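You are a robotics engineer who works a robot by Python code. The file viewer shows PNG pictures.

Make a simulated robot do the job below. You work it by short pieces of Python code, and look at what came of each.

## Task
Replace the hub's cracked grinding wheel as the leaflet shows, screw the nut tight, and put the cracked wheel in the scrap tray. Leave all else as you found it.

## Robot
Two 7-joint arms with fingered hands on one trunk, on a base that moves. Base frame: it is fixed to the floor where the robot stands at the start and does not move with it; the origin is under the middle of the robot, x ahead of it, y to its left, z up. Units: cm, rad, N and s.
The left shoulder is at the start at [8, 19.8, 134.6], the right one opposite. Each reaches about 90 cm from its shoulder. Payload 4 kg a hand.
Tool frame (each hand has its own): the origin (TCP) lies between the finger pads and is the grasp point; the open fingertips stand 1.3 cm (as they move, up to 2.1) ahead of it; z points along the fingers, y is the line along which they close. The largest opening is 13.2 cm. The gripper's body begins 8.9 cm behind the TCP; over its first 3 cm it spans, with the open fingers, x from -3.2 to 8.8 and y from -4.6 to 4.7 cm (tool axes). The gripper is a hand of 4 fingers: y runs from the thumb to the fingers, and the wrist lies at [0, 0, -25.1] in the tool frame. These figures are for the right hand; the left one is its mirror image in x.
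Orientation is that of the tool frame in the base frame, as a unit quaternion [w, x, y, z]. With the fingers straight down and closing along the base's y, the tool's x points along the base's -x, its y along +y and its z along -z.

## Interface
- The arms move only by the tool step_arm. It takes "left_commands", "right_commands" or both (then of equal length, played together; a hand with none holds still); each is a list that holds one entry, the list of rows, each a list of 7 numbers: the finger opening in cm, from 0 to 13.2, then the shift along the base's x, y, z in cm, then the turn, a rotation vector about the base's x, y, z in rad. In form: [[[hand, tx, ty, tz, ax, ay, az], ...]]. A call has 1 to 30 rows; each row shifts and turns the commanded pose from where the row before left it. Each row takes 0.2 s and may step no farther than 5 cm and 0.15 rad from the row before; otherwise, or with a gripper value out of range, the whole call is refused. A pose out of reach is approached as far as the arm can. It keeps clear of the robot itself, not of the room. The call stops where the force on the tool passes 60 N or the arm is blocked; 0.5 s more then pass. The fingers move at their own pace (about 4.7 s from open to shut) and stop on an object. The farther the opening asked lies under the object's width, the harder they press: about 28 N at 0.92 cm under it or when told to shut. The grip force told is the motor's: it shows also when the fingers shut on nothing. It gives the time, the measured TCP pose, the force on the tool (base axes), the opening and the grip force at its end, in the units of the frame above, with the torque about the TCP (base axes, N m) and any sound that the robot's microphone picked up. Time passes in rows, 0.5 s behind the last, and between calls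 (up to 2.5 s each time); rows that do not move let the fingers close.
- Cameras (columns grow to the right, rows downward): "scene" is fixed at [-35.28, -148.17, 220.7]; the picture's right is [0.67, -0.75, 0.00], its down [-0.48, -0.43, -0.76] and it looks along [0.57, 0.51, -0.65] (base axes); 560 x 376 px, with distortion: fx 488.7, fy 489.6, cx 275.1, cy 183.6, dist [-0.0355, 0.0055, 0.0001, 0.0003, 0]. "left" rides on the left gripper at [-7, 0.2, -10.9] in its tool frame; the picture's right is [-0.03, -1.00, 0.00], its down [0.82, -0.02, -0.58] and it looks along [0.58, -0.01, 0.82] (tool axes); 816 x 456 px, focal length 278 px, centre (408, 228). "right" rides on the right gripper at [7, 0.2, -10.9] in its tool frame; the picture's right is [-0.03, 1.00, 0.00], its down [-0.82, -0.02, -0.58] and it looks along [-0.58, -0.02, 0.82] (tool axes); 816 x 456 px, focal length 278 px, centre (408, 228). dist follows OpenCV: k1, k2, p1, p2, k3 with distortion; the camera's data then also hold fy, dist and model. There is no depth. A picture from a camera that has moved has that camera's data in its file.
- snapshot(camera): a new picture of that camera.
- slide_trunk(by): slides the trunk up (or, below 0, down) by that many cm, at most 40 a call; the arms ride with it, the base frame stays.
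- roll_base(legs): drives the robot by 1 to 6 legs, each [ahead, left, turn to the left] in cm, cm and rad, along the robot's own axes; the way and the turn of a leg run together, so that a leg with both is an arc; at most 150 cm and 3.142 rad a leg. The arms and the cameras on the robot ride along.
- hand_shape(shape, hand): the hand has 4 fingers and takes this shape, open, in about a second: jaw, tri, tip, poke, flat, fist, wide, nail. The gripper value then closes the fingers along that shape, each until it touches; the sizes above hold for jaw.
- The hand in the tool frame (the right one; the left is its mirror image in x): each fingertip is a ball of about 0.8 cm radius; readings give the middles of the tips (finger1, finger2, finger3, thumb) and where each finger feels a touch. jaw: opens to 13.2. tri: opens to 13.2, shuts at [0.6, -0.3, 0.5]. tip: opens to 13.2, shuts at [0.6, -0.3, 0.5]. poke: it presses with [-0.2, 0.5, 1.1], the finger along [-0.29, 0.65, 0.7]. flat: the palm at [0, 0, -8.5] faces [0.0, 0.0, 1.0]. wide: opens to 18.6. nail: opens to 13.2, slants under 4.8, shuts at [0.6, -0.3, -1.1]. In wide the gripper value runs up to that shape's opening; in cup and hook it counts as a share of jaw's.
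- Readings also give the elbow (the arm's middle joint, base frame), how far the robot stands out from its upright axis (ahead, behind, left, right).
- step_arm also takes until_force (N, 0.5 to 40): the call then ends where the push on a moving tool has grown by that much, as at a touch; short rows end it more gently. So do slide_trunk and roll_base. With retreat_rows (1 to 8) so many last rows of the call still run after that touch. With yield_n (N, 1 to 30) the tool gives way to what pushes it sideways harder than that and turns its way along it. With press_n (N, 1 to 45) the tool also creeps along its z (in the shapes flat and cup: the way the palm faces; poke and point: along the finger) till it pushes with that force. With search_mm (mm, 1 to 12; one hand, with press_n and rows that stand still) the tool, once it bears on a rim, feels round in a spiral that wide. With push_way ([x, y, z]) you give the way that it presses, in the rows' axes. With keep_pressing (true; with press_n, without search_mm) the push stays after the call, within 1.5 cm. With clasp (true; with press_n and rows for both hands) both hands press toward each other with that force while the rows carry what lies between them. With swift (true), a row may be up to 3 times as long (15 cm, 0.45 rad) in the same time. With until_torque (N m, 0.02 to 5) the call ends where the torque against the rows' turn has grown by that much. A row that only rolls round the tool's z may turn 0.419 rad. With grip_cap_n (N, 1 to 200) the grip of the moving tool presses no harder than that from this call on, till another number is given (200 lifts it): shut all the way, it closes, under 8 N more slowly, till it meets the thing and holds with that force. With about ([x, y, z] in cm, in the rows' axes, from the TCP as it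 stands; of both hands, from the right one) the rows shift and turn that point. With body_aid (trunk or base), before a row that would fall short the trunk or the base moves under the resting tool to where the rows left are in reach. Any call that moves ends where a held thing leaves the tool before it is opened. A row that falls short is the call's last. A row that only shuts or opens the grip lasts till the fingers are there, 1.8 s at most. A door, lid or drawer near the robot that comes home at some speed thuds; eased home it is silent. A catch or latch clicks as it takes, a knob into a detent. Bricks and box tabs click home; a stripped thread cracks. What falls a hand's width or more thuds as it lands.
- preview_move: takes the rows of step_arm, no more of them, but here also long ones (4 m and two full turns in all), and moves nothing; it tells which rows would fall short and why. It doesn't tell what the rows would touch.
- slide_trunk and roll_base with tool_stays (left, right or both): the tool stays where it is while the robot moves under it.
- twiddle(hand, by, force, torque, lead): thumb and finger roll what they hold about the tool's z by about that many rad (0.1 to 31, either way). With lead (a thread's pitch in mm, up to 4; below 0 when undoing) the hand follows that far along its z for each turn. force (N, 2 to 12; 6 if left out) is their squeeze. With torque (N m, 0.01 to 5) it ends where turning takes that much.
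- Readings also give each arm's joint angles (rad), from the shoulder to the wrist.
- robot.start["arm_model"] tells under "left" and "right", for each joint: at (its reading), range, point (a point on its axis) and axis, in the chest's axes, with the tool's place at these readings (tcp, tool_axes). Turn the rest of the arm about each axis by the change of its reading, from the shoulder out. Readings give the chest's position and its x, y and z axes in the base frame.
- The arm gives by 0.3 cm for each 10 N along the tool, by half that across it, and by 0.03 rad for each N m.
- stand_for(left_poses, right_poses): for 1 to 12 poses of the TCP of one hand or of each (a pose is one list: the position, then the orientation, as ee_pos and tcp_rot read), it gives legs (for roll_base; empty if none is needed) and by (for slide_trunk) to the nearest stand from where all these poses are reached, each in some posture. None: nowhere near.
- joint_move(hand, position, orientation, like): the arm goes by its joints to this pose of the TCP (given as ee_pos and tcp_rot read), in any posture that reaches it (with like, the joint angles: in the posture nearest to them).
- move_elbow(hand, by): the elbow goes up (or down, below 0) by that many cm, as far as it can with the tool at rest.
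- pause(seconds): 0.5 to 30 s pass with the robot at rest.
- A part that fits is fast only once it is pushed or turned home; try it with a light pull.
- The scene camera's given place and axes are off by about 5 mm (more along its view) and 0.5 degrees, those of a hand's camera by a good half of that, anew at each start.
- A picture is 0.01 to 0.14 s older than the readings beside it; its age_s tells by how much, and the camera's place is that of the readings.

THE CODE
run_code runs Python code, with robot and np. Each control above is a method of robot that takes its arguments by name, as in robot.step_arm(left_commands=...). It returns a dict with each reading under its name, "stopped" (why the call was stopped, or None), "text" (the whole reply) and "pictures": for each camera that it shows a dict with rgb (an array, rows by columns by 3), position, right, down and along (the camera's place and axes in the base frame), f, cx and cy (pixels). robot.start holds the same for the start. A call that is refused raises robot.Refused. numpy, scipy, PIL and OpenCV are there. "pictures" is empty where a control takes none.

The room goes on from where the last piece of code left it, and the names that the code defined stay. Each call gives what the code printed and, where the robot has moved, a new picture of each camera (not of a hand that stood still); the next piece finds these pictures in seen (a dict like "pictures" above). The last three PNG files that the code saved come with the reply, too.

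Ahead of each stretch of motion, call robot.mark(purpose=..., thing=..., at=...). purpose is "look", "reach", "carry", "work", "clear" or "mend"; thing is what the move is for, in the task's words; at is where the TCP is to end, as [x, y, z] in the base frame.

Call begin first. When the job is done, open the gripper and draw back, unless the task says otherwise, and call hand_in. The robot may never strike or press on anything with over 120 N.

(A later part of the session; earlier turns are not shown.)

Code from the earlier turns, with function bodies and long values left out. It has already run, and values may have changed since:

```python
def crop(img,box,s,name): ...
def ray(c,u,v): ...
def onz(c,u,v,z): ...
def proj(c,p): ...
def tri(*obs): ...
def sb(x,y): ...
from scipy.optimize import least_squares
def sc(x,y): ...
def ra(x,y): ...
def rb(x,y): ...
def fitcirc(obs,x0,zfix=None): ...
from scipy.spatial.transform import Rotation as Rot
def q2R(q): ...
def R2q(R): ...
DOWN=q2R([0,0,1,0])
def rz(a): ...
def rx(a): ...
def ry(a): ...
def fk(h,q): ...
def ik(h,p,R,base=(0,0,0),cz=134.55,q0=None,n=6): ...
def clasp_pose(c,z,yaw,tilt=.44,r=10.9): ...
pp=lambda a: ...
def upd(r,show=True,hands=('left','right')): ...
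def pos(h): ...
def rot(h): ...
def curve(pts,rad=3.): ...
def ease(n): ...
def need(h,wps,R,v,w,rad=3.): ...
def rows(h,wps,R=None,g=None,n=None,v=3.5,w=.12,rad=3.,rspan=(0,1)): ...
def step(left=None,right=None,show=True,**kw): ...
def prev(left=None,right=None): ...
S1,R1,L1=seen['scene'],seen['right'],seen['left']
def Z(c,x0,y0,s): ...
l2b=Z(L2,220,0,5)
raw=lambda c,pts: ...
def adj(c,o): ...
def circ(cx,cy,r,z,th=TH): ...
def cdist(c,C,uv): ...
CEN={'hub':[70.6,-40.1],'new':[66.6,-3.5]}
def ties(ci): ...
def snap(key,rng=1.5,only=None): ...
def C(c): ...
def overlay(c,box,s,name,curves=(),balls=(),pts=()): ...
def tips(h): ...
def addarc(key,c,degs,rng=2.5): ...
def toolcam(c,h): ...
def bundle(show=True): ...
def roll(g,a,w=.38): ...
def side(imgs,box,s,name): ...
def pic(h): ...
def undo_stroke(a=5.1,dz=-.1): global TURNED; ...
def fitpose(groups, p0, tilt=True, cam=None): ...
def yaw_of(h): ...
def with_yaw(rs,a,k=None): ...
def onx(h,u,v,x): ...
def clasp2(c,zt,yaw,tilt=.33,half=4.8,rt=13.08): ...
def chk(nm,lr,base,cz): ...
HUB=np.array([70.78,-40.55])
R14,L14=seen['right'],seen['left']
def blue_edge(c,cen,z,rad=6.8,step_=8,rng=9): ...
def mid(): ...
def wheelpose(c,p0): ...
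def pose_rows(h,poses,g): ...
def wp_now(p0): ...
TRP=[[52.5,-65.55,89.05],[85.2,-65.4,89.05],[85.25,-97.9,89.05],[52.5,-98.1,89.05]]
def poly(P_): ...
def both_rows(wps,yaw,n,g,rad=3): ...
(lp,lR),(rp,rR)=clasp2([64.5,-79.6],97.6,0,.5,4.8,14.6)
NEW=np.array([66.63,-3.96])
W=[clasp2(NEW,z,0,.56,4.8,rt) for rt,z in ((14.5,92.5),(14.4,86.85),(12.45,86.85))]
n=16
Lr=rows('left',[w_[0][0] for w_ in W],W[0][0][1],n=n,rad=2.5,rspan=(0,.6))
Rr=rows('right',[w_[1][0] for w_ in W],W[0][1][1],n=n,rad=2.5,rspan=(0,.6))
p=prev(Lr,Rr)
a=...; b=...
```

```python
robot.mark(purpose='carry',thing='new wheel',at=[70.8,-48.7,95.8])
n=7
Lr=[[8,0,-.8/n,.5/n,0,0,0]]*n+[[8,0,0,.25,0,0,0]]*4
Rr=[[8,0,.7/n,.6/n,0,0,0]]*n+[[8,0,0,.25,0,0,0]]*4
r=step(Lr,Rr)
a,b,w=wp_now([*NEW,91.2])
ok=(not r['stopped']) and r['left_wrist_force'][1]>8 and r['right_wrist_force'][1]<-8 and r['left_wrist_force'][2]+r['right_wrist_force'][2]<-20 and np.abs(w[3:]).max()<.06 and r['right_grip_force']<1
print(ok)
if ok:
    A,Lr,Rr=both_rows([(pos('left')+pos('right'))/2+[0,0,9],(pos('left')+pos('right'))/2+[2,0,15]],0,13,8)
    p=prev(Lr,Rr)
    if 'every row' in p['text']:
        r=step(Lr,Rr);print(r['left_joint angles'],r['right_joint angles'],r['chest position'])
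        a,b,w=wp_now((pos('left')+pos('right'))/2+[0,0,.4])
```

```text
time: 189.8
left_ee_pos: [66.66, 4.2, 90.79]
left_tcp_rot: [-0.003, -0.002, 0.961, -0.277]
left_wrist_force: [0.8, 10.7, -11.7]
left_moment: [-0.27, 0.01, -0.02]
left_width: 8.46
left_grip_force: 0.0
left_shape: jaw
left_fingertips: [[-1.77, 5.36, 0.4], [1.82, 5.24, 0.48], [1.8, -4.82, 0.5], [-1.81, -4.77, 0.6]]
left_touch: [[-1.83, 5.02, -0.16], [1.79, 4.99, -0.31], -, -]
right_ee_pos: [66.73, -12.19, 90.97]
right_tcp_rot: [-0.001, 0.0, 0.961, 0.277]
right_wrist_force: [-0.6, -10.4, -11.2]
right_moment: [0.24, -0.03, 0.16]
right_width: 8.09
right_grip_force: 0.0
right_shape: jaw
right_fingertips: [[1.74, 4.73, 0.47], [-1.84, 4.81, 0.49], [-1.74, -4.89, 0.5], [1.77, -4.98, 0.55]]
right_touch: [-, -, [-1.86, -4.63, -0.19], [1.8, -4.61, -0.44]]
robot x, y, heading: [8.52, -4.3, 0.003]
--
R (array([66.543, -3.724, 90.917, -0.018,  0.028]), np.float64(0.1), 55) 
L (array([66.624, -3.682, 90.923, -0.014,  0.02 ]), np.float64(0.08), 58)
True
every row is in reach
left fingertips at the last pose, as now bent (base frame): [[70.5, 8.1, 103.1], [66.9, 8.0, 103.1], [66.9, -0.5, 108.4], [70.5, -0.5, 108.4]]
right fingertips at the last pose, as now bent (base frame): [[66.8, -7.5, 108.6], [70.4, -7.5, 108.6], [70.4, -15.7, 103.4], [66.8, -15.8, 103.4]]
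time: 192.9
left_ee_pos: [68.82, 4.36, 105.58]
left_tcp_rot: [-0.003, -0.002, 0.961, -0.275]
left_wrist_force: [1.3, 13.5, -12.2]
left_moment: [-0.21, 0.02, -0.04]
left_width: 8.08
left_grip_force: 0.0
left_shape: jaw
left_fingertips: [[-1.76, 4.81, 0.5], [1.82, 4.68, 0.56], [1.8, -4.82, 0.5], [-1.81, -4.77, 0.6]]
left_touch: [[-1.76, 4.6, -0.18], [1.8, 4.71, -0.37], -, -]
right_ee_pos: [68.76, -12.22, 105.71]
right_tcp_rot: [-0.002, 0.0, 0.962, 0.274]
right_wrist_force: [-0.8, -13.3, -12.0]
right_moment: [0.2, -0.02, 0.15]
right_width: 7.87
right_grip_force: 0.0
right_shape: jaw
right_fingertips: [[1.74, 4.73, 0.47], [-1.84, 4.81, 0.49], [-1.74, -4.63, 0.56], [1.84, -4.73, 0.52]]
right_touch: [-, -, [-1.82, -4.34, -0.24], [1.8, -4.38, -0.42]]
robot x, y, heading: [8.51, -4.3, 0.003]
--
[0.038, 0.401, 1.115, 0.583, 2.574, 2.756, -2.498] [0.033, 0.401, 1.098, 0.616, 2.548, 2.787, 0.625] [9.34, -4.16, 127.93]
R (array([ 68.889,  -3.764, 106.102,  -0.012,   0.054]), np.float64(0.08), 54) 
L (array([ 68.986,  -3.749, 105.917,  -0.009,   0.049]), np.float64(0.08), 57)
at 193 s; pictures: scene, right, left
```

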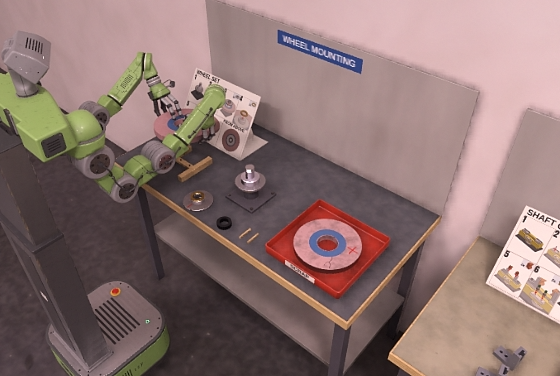

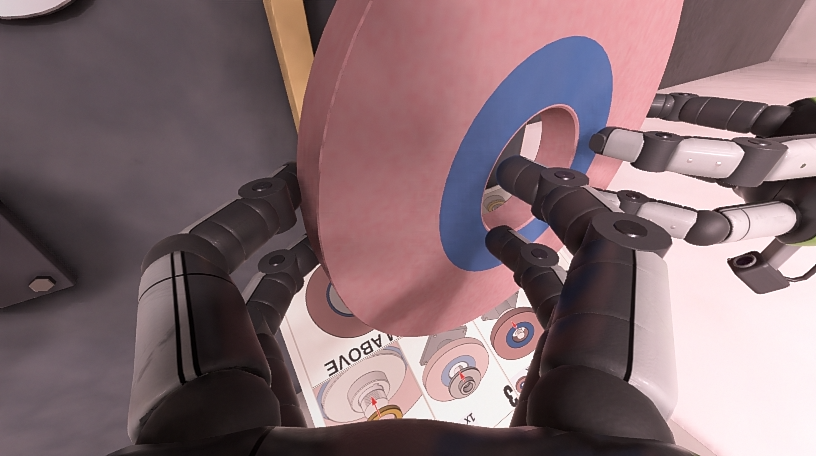

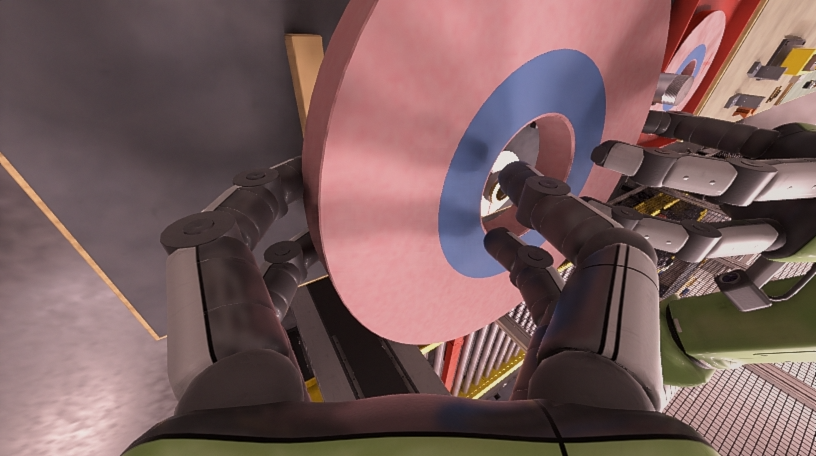

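```python
r=upd(robot.roll_base(legs=[[0,-36.6,0]]))
a,b,w=wp_now((pos('left')+pos('right'))/2+[0,0,.4])
PL=[[63.33,-33.05,86.1],[78.33,-33.0,86.1],[78.37,-48.0,86.1],[63.37,-48.03,86.1]]
overlay(a,(0,0,816,456),1.8,'a.png',[poly(PL),poly(TRP)]);overlay(b,(0,0,816,456),1.8,'b.png',[poly(PL)])
```

```text
time: 206.8
left_ee_pos: [68.93, -32.4, 105.67]
left_tcp_rot: [-0.002, -0.004, 0.961, -0.275]
left_wrist_force: [1.6, 12.2, -12.3]
left_moment: [-0.22, 0.06, 0.08]
left_width: 8.1
left_grip_force: 0.0
left_shape: jaw
left_fingertips: [[-1.76, 4.81, 0.5], [1.78, 4.81, 0.46], [1.8, -4.82, 0.5], [-1.81, -4.77, 0.6]]
left_touch: [[-1.8, 4.62, -0.19], [1.76, 4.6, -0.39], -, -]
right_ee_pos: [68.77, -48.86, 105.75]
right_tcp_rot: [-0.003, 0.0, 0.961, 0.277]
right_wrist_force: [-1.4, -13.7, -11.2]
right_moment: [0.18, -0.08, 0.14]
right_width: 7.91
right_grip_force: 0.1
right_shape: jaw
right_fingertips: [[1.74, 4.73, 0.47], [-1.84, 4.81, 0.49], [-1.81, -4.77, 0.46], [1.9, -4.78, 0.53]]
right_touch: [-, -, [-1.89, -4.51, -0.2], [1.78, -4.4, -0.48]]
robot x, y, heading: [9.05, -40.98, 0.002]
--
R (array([ 68.898, -40.392, 106.216,  -0.009,   0.042]), np.float64(0.11), 55) 
L (array([ 68.93 , -40.38 , 106.012,  -0.007,   0.037]), np.float64(0.08), 57)
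at 207 s; pictures: scene, right, left, a.png, b.png
```

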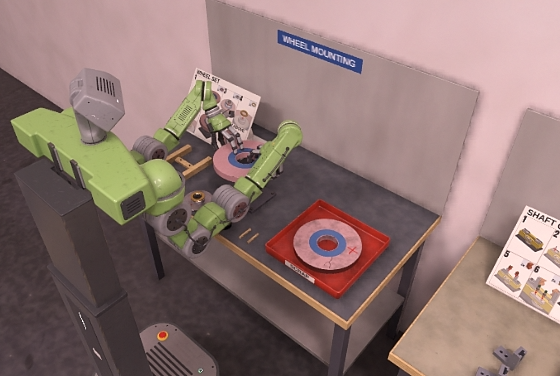

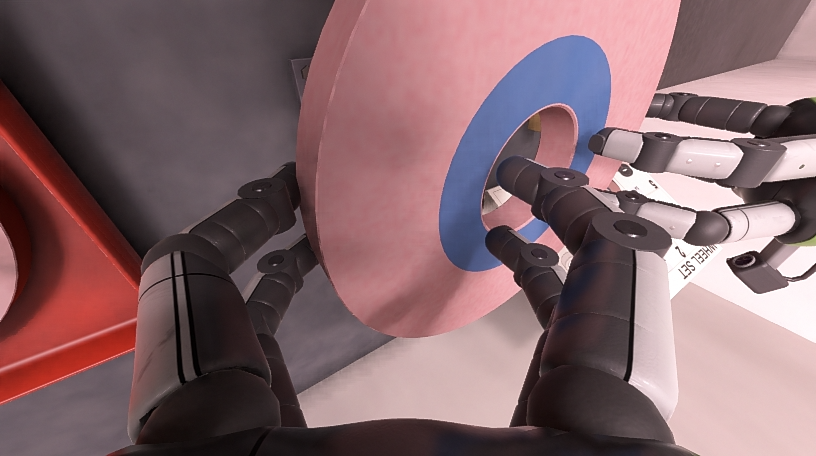

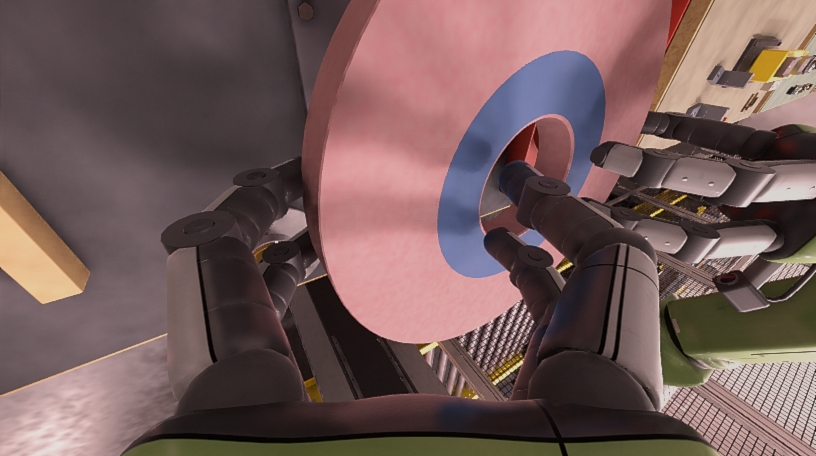

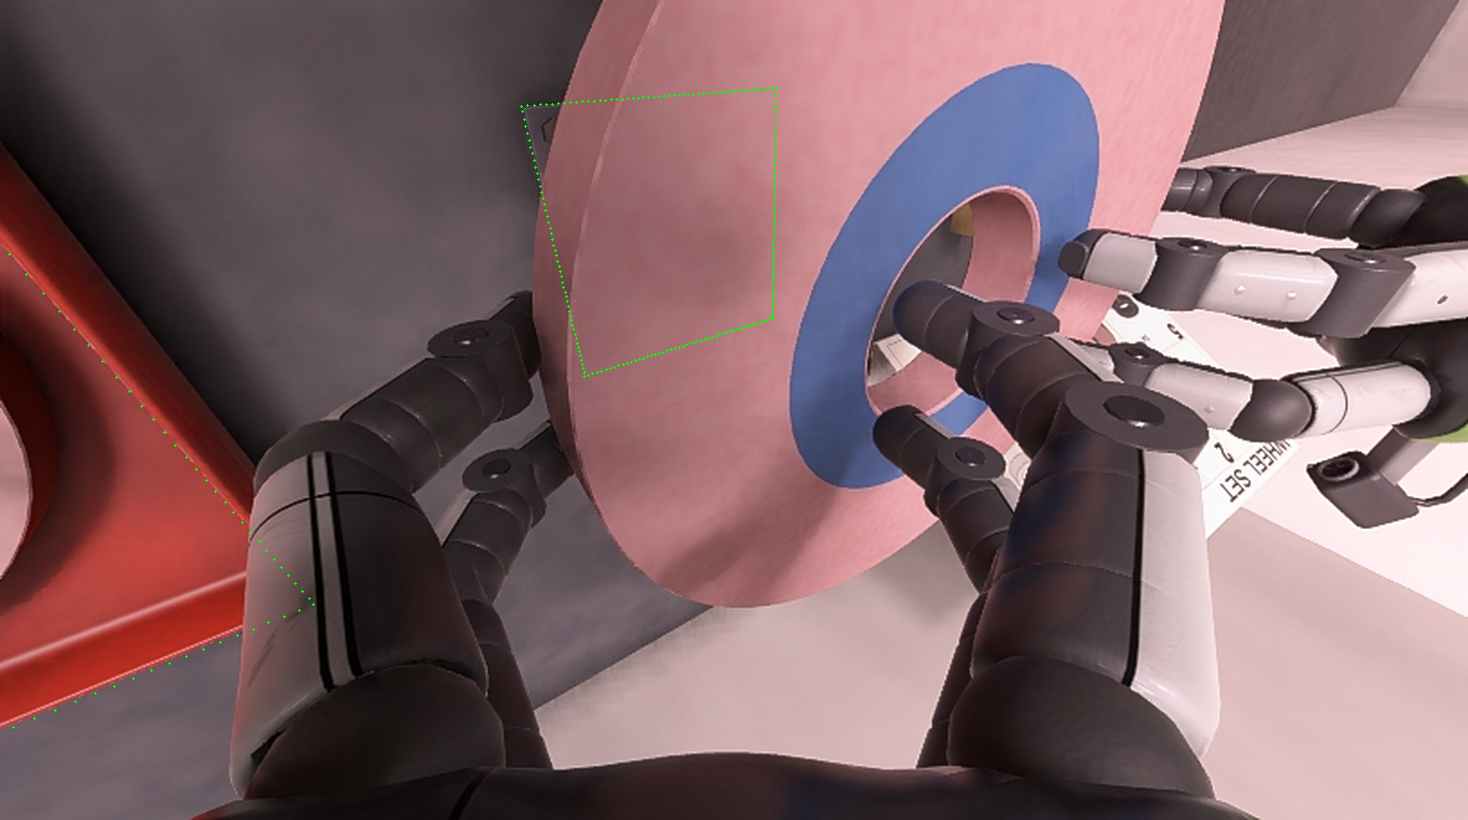

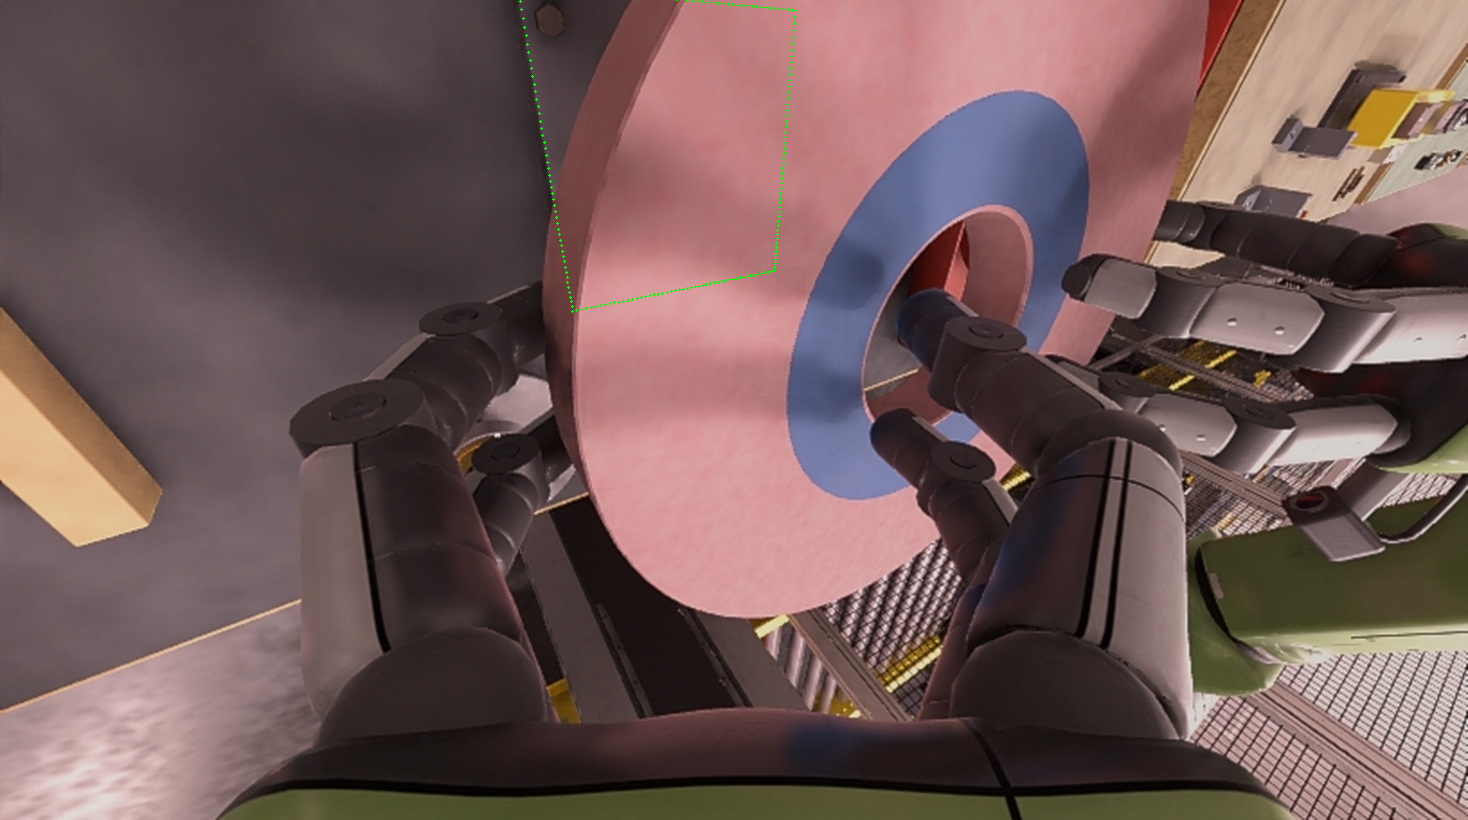

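```python
def rigid_rows(c0,wps,rv,n,g=8,rad=2.):
    c,s=curve([c0]+list(wps),rad);e=ease(n)
    p=np.stack([np.interp(e*s[-1],s,c[:,i]) for i in range(3)],1);out=[]
    for h in ('left','right'):
        out.append(pose_rows(h,[(p[i]+Rot.from_rotvec(np.array(rv)*e[i]).apply(pos(h)-c0),Rot.from_rotvec(np.array(rv)*e[i])*rot(h)) for i in range(1,n+1)],g))
    return out
Lr,Rr=rigid_rows(w[:3],[[70.8,-40.5,104],[70.8,-40.5,99.1]],[.009,-.043,0],10)
p=prev(Lr,Rr)
if 'every row' in p['text']:
    r=step(Lr,Rr)
    a,b,w=wp_now((pos('left')+pos('right'))/2+[0,0.2,.4]);RA,LA=a,b
    crop(a['rgb'],(450,85,630,255),7,'a.png');crop(b['rgb'],(450,85,630,255),7,'b.png')
    side([R14['rgb'],L14['rgb']],(560,130,700,250),6,'c.png')
```

```text
every row is in reach
left fingertips at the last pose, as now bent (base frame): [[72.5, -29.0, 96.5], [68.9, -29.0, 96.4], [68.8, -37.2, 101.4], [72.4, -37.2, 101.5]]
right fingertips at the last pose, as now bent (base frame): [[68.6, -44.3, 101.4], [72.2, -44.3, 101.6], [72.4, -52.4, 96.4], [68.7, -52.4, 96.3]]
time: 209.3
left_ee_pos: [70.8, -32.45, 98.86]
left_tcp_rot: [0.016, 0.0, 0.962, -0.273]
left_wrist_force: [0.9, 13.0, -11.7]
left_moment: [-0.2, 0.08, 0.1]
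left_width: 8.07
left_grip_force: 0.1
left_shape: jaw
left_fingertips: [[-1.76, 4.81, 0.5], [1.78, 4.81, 0.46], [1.8, -4.82, 0.5], [-1.81, -4.77, 0.6]]
left_touch: [[-1.82, 4.65, -0.34], [1.81, 4.6, -0.47], -, -]
right_ee_pos: [70.67, -49.08, 98.71]
right_tcp_rot: [0.015, -0.006, 0.96, 0.28]
right_wrist_force: [-1.5, -12.5, -12.0]
right_moment: [0.18, -0.09, 0.11]
right_width: 8.02
right_grip_force: 0.0
right_shape: jaw
right_fingertips: [[1.74, 4.73, 0.47], [-1.84, 4.81, 0.49], [-1.81, -4.77, 0.46], [1.77, -4.79, 0.6]]
right_touch: [-, -, [-1.76, -4.5, -0.22], [1.82, -4.52, -0.33]]
robot x, y, heading: [9.04, -40.98, 0.002]
--
R (array([ 70.773, -40.587,  99.158,   0.003,  -0.004]), np.float64(0.12), 55) 
L (array([ 70.621, -40.699,  98.947,   0.007,  -0.009]), np.float64(0.11), 57)
at 209 s; pictures: scene, right, left, a.png, b.png, c.png
```

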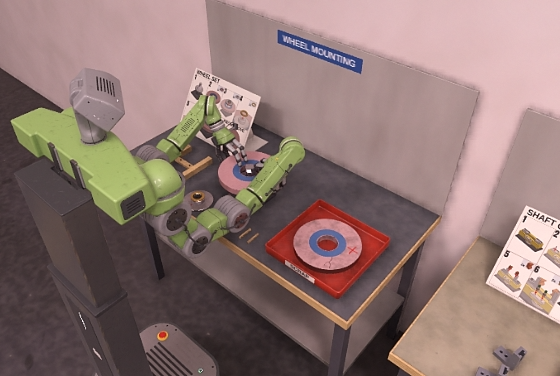

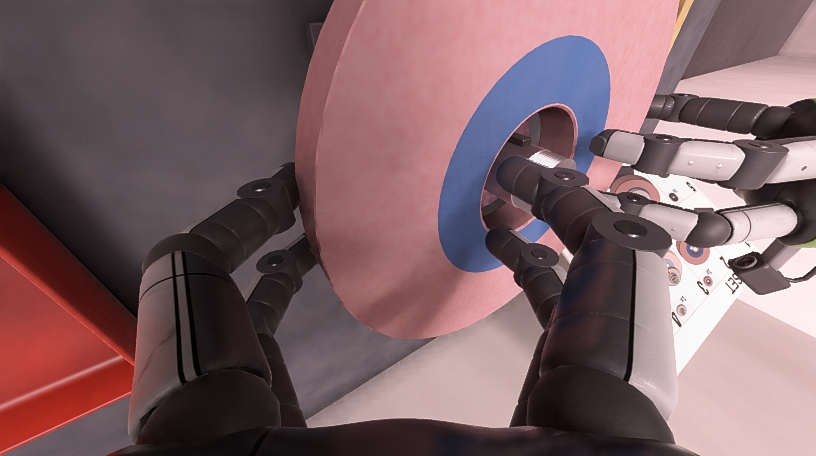

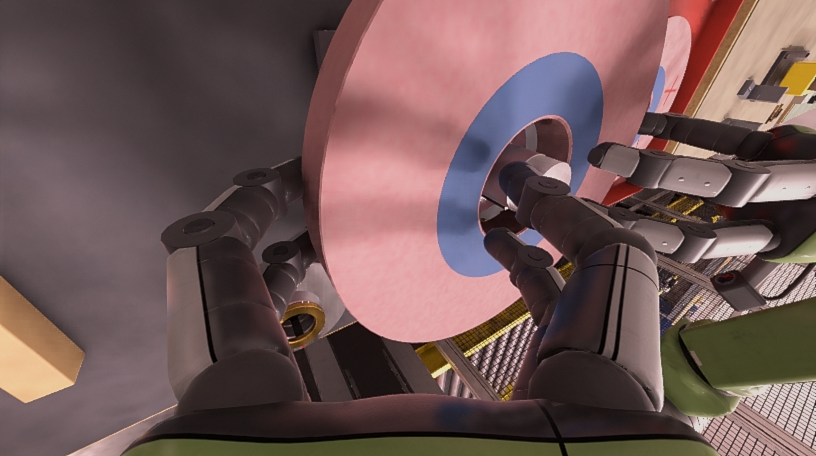

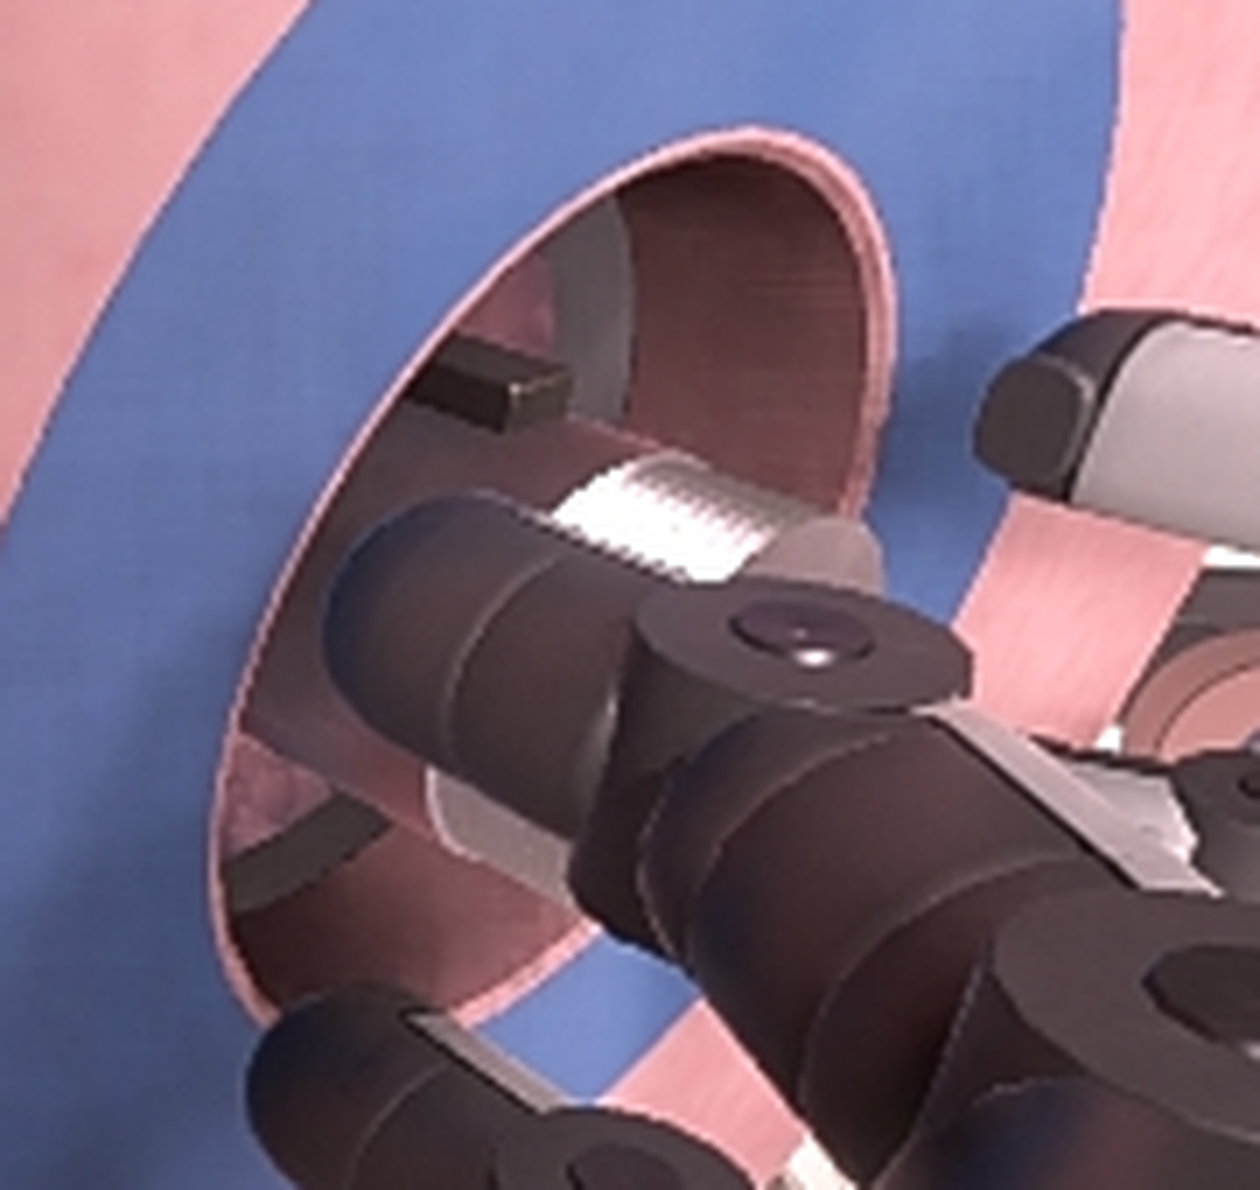

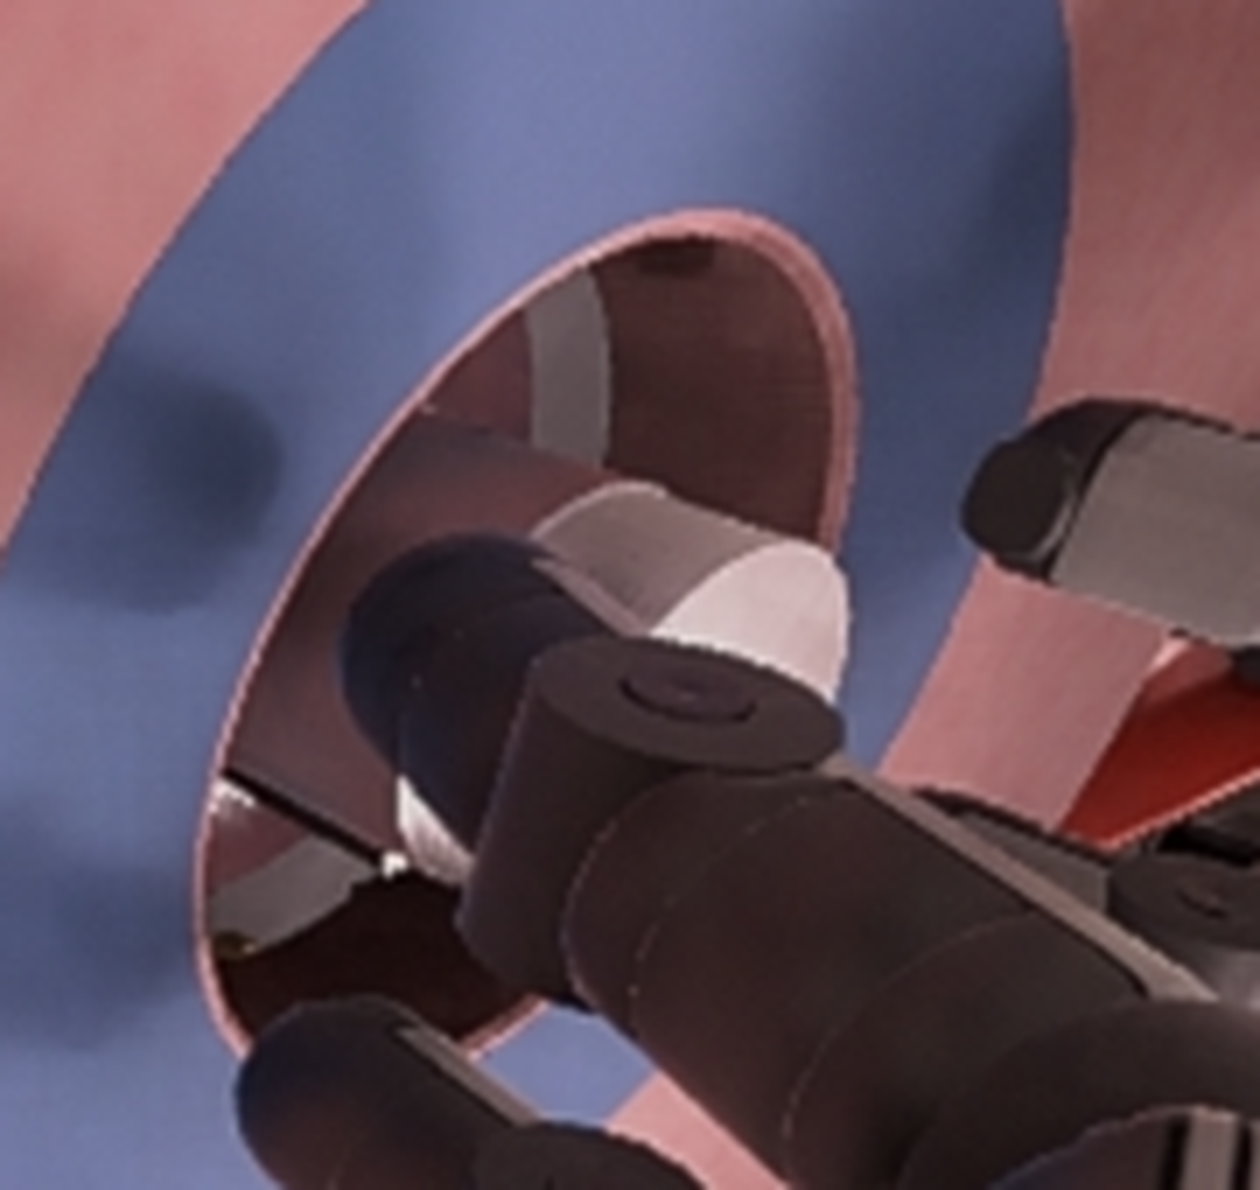

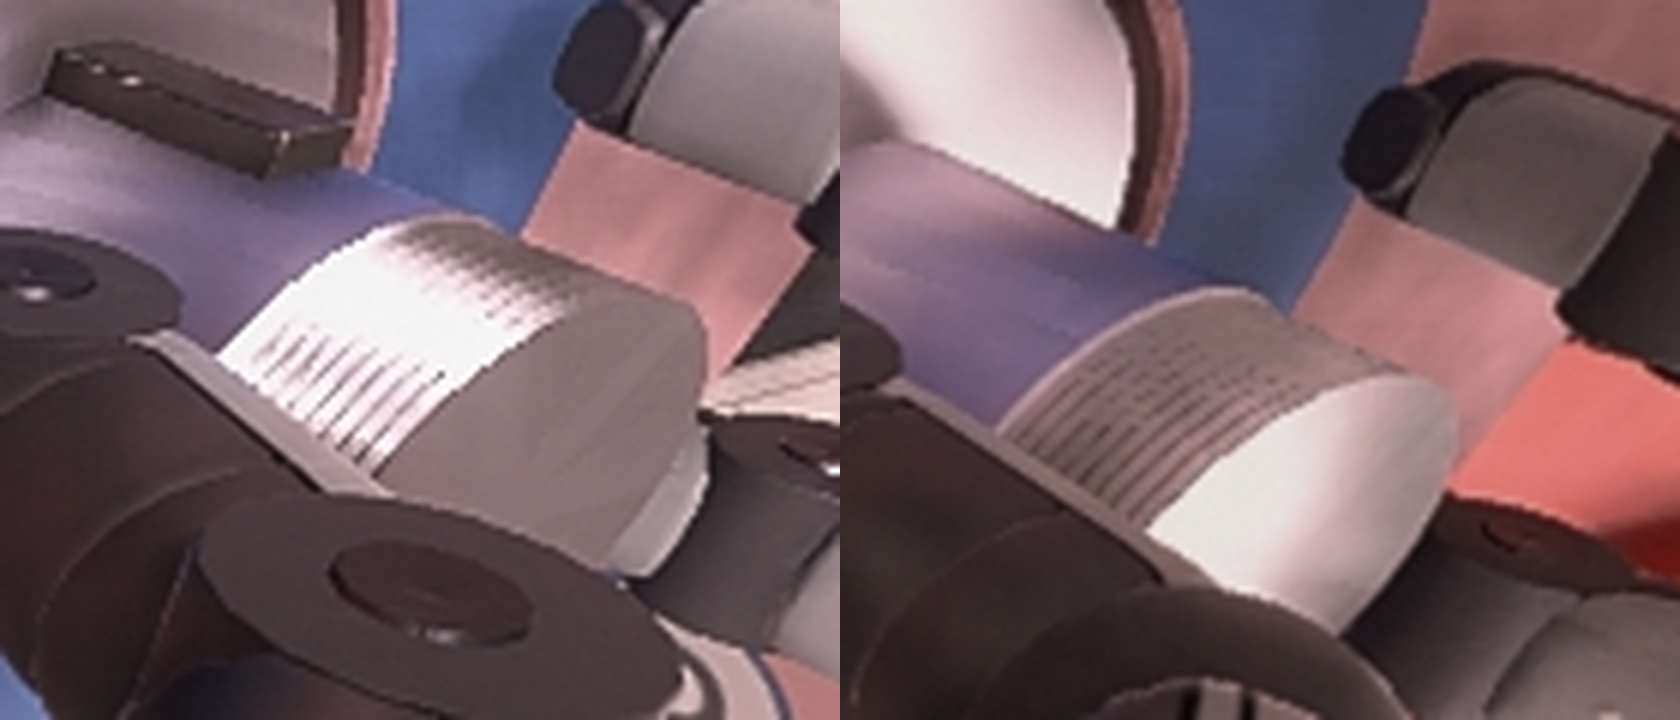

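```python
def rel_spindle(cR,ptsR,cL,ptsL,p0,rfix=None):
    cs=[]
    for c,pts in ((cR,ptsR),(cL,ptsL)):
        w_=wheelpose(c,p0)[0];a_=C(c);a_['position']=a_['position']-w_[:3];cs.append((a_,np.array([(u,v) for _,u,v in pts])))
    f=lambda x:np.concatenate([cdist(a_,circ(x[0],x[1],rfix or x[3],x[2]),uv)[0] for a_,uv in cs])
    r_=least_squares(f,[0,0,100.6-p0[2],1.72]);return r_.x.round(3),np.sqrt((r_.fun**2).mean()).round(2)
ref=rel_spindle(R14,Z(R14,560,130,6)([(372,478),(450,393),(540,330),(640,291),(695,315),(707,370),(670,475),(610,555)]),L14,Z(L14,560,130,6)([(x-840,y) for x,y in [(1150,527),(1230,452),(1310,400),(1400,373),(1450,400),(1455,450),(1420,535),(1345,625)]]),[*HUB,96.15])
print(ref)
now=rel_spindle(RA,Z(RA,450,85,7)([(725,578),(770,540),(830,517),(872,535),(884,580)]),LA,Z(LA,450,85,7)([(655,630),(715,575),(795,543),(838,565),(851,620),(832,700)]),w[:3],ref[0][3])
print(now)
```

```text
(array([-0.004, -0.012,  4.458,  1.748]), np.float64(0.36))
(array([0.149, 0.049, 1.525, 1.72 ]), np.float64(0.16))
at 209 s; pictures: none, as the robot has not moved
```

```python
Lr,Rr=rigid_rows(w[:3],[w[:3]+[.15,.06,-.2]],[-.003,.004,0],2)
D=[[8,0,0,-.15,0,0,0]]*5+[[8,0,0,-.25,0,0,0]]*10
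r=step(Lr+D,Rr+D,until_force=8)
a,b,w=wp_now((pos('left')+pos('right'))/2+[0,0.2,.4])
```

```text
time: 213.2
left_ee_pos: [70.76, -32.32, 95.56]
left_tcp_rot: [0.018, 0.001, 0.963, -0.271]
left_wrist_force: [0.2, 10.7, -7.2]
left_moment: [-0.05, 0.03, 0.09]
left_width: 7.87
left_grip_force: 0.1
left_shape: jaw
left_fingertips: [[-1.84, 4.53, 0.54], [1.87, 4.63, 0.52], [1.8, -4.82, 0.5], [-1.81, -4.77, 0.6]]
left_touch: [[-1.83, 4.47, -0.36], [1.74, 4.52, -0.57], -, -]
right_ee_pos: [70.71, -49.04, 95.61]
right_tcp_rot: [0.017, -0.006, 0.961, 0.277]
right_wrist_force: [-1.6, -13.8, -5.8]
right_moment: [-0.02, -0.03, 0.11]
right_width: 7.83
right_grip_force: 0.0
right_shape: jaw
right_fingertips: [[1.74, 4.73, 0.47], [-1.84, 4.81, 0.49], [-1.81, -4.6, 0.52], [1.91, -4.55, 0.46]]
right_touch: [-, -, [-1.67, -4.31, -0.23], [1.83, -4.22, -0.48]]
robot x, y, heading: [9.04, -40.98, 0.002]
--
R (array([ 70.786, -40.544,  96.123,  -0.002,   0.002]), np.float64(0.12), 54) 
L (array([ 70.657, -40.392,  95.845,   0.003,  -0.007]), np.float64(0.11), 54)
at 213 s; pictures: scene, right, left
```

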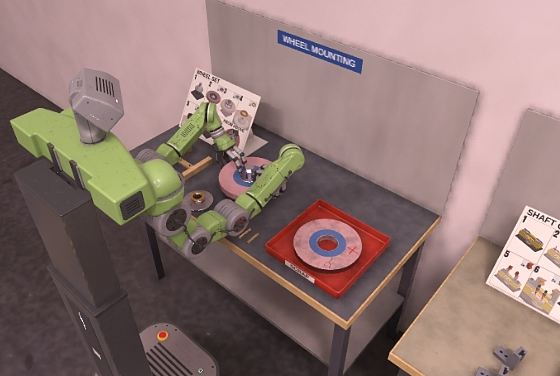

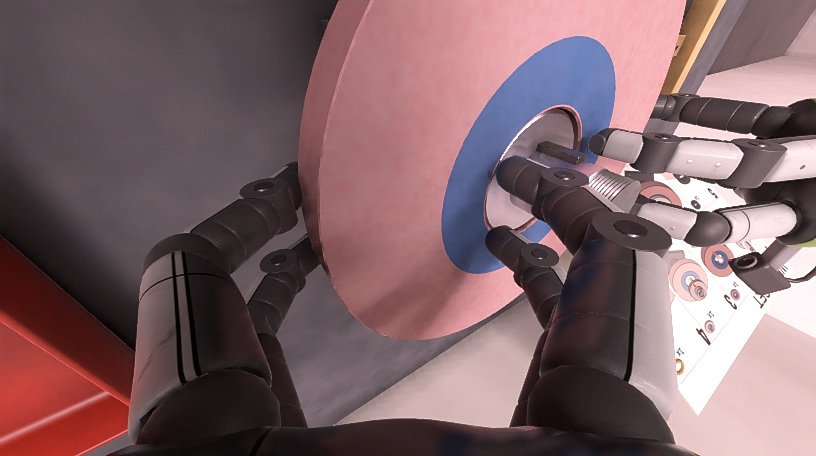

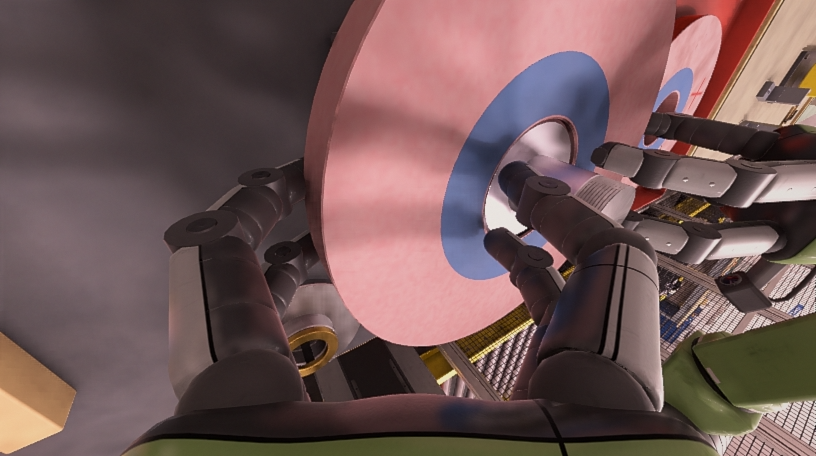

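```python
robot.mark(purpose='clear',thing='new wheel',at=[70.7,-51.5,102.5])
dy=[.4,.6,.7,.7,.5];dz=[-.1,0,.05,.15,.3]
r=step([[8,0,a_,b_,0,0,0] for a_,b_ in zip(dy,dz)],[[8,0,-a_,b_,0,0,0] for a_,b_ in zip(dy,dz)])
print(tips('left').round(2),tips('right').round(2))
clear=tips('left')[:2,1].min()-HUB[1]>13.5 and HUB[1]-tips('right')[2:,1].max()>13.5
if clear:
    r=upd(robot.slide_trunk(by=6.5),False);print(r['chest position'],r['right_ee_pos'],r['left_ee_pos'],r['stopped'])
    RB,LB,w=wp_now([*HUB,96.15])
    FLP=np.array([54.2,-26.47]);n=16
    Lr=rows('left',[[56,-6,103]],DOWN,n=11,rspan=(.2,1))+[[8,0,0,0,0,0,0]]*5
    Rr=rows('right',[[58,-50,103],[FLP[0],FLP[1],101.5],[*FLP,91.3]],DOWN,g=6.6,n=n,rad=6,rspan=(0,.7))
    print(np.abs(np.array(Rr)).max(0),np.abs(np.array(Lr)).max(0))
    p=prev(Lr,Rr)
    if 'every row' in p['text']:
        robot.mark(purpose='reach',thing='flange',at=[*map(float,FLP),87.5])
        r=step(Lr,Rr)
```

```text
time: 214.7
left_ee_pos: [70.86, -30.01, 96.25]
left_tcp_rot: [0.019, 0.004, 0.962, -0.273]
left_wrist_force: [0.8, 0.1, -0.1]
left_moment: [0.0, -0.01, -0.02]
left_width: 7.88
left_grip_force: 0.1
left_shape: jaw
left_fingertips: [[-1.81, 4.47, 0.5], [1.71, 4.83, 0.53], [1.8, -4.82, 0.5], [-1.81, -4.77, 0.6]]
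right_ee_pos: [70.81, -51.39, 96.19]
right_tcp_rot: [0.017, -0.007, 0.96, 0.28]
right_wrist_force: [-0.1, -0.1, 0.2]
right_moment: [0.01, -0.03, 0.01]
right_width: 7.88
right_grip_force: 0.0
right_shape: jaw
right_fingertips: [[1.74, 4.73, 0.47], [-1.84, 4.81, 0.49], [-1.77, -4.83, 0.49], [1.83, -4.65, 0.54]]
robot x, y, heading: [9.04, -40.98, 0.002]
--
[[ 72.77 -26.46  93.55]
 [ 69.26 -26.18  93.2 ]
 [ 68.99 -34.38  98.29]
 [ 72.6  -34.38  98.31]] [[ 68.98 -47.16  98.27]
 [ 72.55 -47.06  98.43]
 [ 72.7  -55.19  93.25]
 [ 69.1  -55.03  93.17]]
[9.05, -40.86, 134.27] [70.73, -51.37, 102.66] [70.74, -29.82, 102.73] None
R (array([ 70.778, -40.544,  96.239,   0.   ,   0.004]), np.float64(0.1), 62) 
L (array([ 70.773, -40.377,  95.955,   0.001,  -0.006]), np.float64(0.07), 62)
[6.6        3.30645593 3.29494272 3.23152612 0.06236523 0.00378646
 0.00155913] [8.         1.8425     2.9775     0.03375    0.08640072 0.00569675
 0.00126594]
left hand would fall short: row 11 (row 11: joint 3, 7 at its end (1 is at the shoulder); short by 1.0 cm and 0.017 rad; another posture of the arm reaches the last pose; with body_aid the robot looks for a place from which the rows are in reach)
left fingertips at the last pose, as now bent (base frame): [[57.9, -1.2, 102.6], [54.3, -1.2, 102.6], [54.2, -10.8, 102.6], [57.8, -10.8, 102.5]]
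right fingertips at the last pose, as now bent (base frame): [[52.4, -21.7, 90.9], [56.0, -21.7, 90.9], [56.0, -31.3, 90.9], [52.4, -31.3, 90.8]]
at 216 s; pictures: scene, right, left
```

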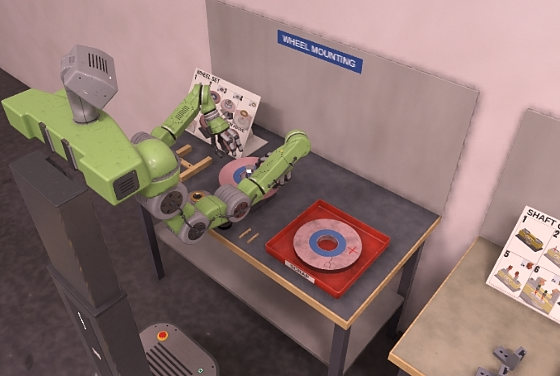

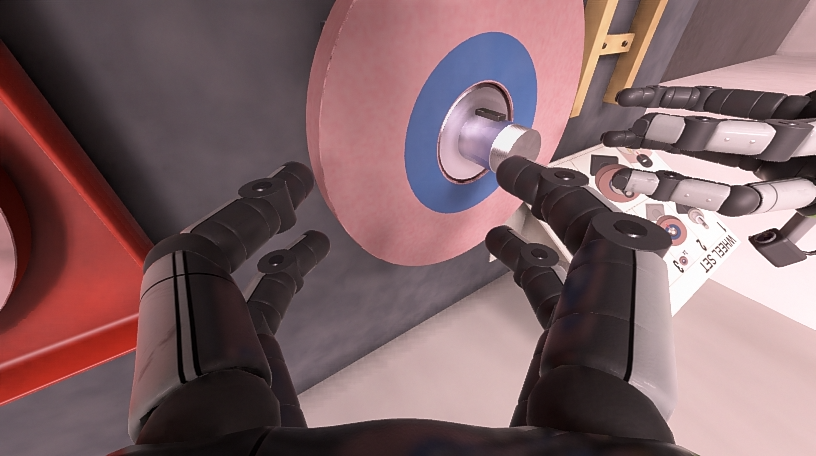

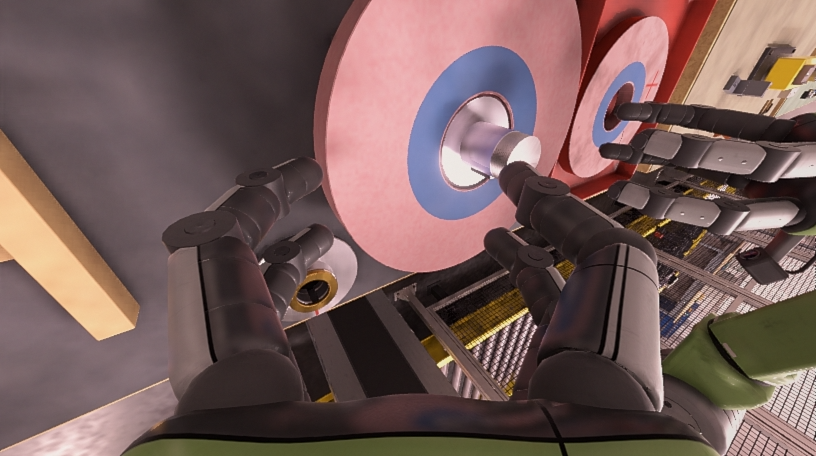

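```python
Lr=rows('left',[[60,-8,103]],rz(.3)*DOWN,n=11,rspan=(.2,1))+[[8,0,0,0,0,0,0]]*5
p=prev(Lr,Rr)
if 'every row' in p['text']:
    robot.mark(purpose='reach',thing='flange',at=[*map(float,FLP),87.5])
    r=step(Lr,Rr)
    RC=pic('right');crop(RC['rgb'],(290,30,520,270),5,'a.png');print(RC['position'],r['right_joint angles'],r['chest position'])
```

```text
every row is in reach
left fingertips at the last pose, as now bent (base frame): [[60.3, -2.9, 102.6], [56.9, -4.0, 102.6], [59.7, -13.1, 102.6], [63.2, -12.1, 102.5]]
right fingertips at the last pose, as now bent (base frame): [[52.4, -21.7, 90.9], [56.0, -21.7, 90.9], [56.0, -31.3, 90.9], [52.4, -31.3, 90.8]]
time: 220.4
left_ee_pos: [60.02, -8.13, 103.07]
left_tcp_rot: [-0.001, -0.147, 0.989, -0.002]
left_wrist_force: [-0.5, 0.0, 1.1]
left_moment: [-0.04, 0.02, -0.02]
left_width: 7.99
left_grip_force: 0.0
left_shape: jaw
left_fingertips: [[-1.88, 4.81, 0.52], [1.71, 4.83, 0.53], [1.8, -4.82, 0.5], [-1.81, -4.77, 0.6]]
right_ee_pos: [54.05, -26.53, 91.44]
right_tcp_rot: [0.003, 0.002, 1.0, 0.0]
right_wrist_force: [0.0, -0.3, -0.9]
right_moment: [-0.01, 0.02, 0.02]
right_width: 6.58
right_grip_force: 0.1
right_shape: jaw
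right_fingertips: [[1.81, 4.11, 0.49], [-1.81, 4.15, 0.5], [-1.8, -4.07, 0.51], [1.77, -4.0, 0.47]]
robot x, y, heading: [9.04, -40.98, 0.002]
--
[ 47.16 -26.41 102.36] [-0.738, 0.204, 0.841, 0.777, 2.304, 2.288, 1.48] [8.9, -40.6, 134.41]
at 220 s; pictures: scene, right, left, a.png
```

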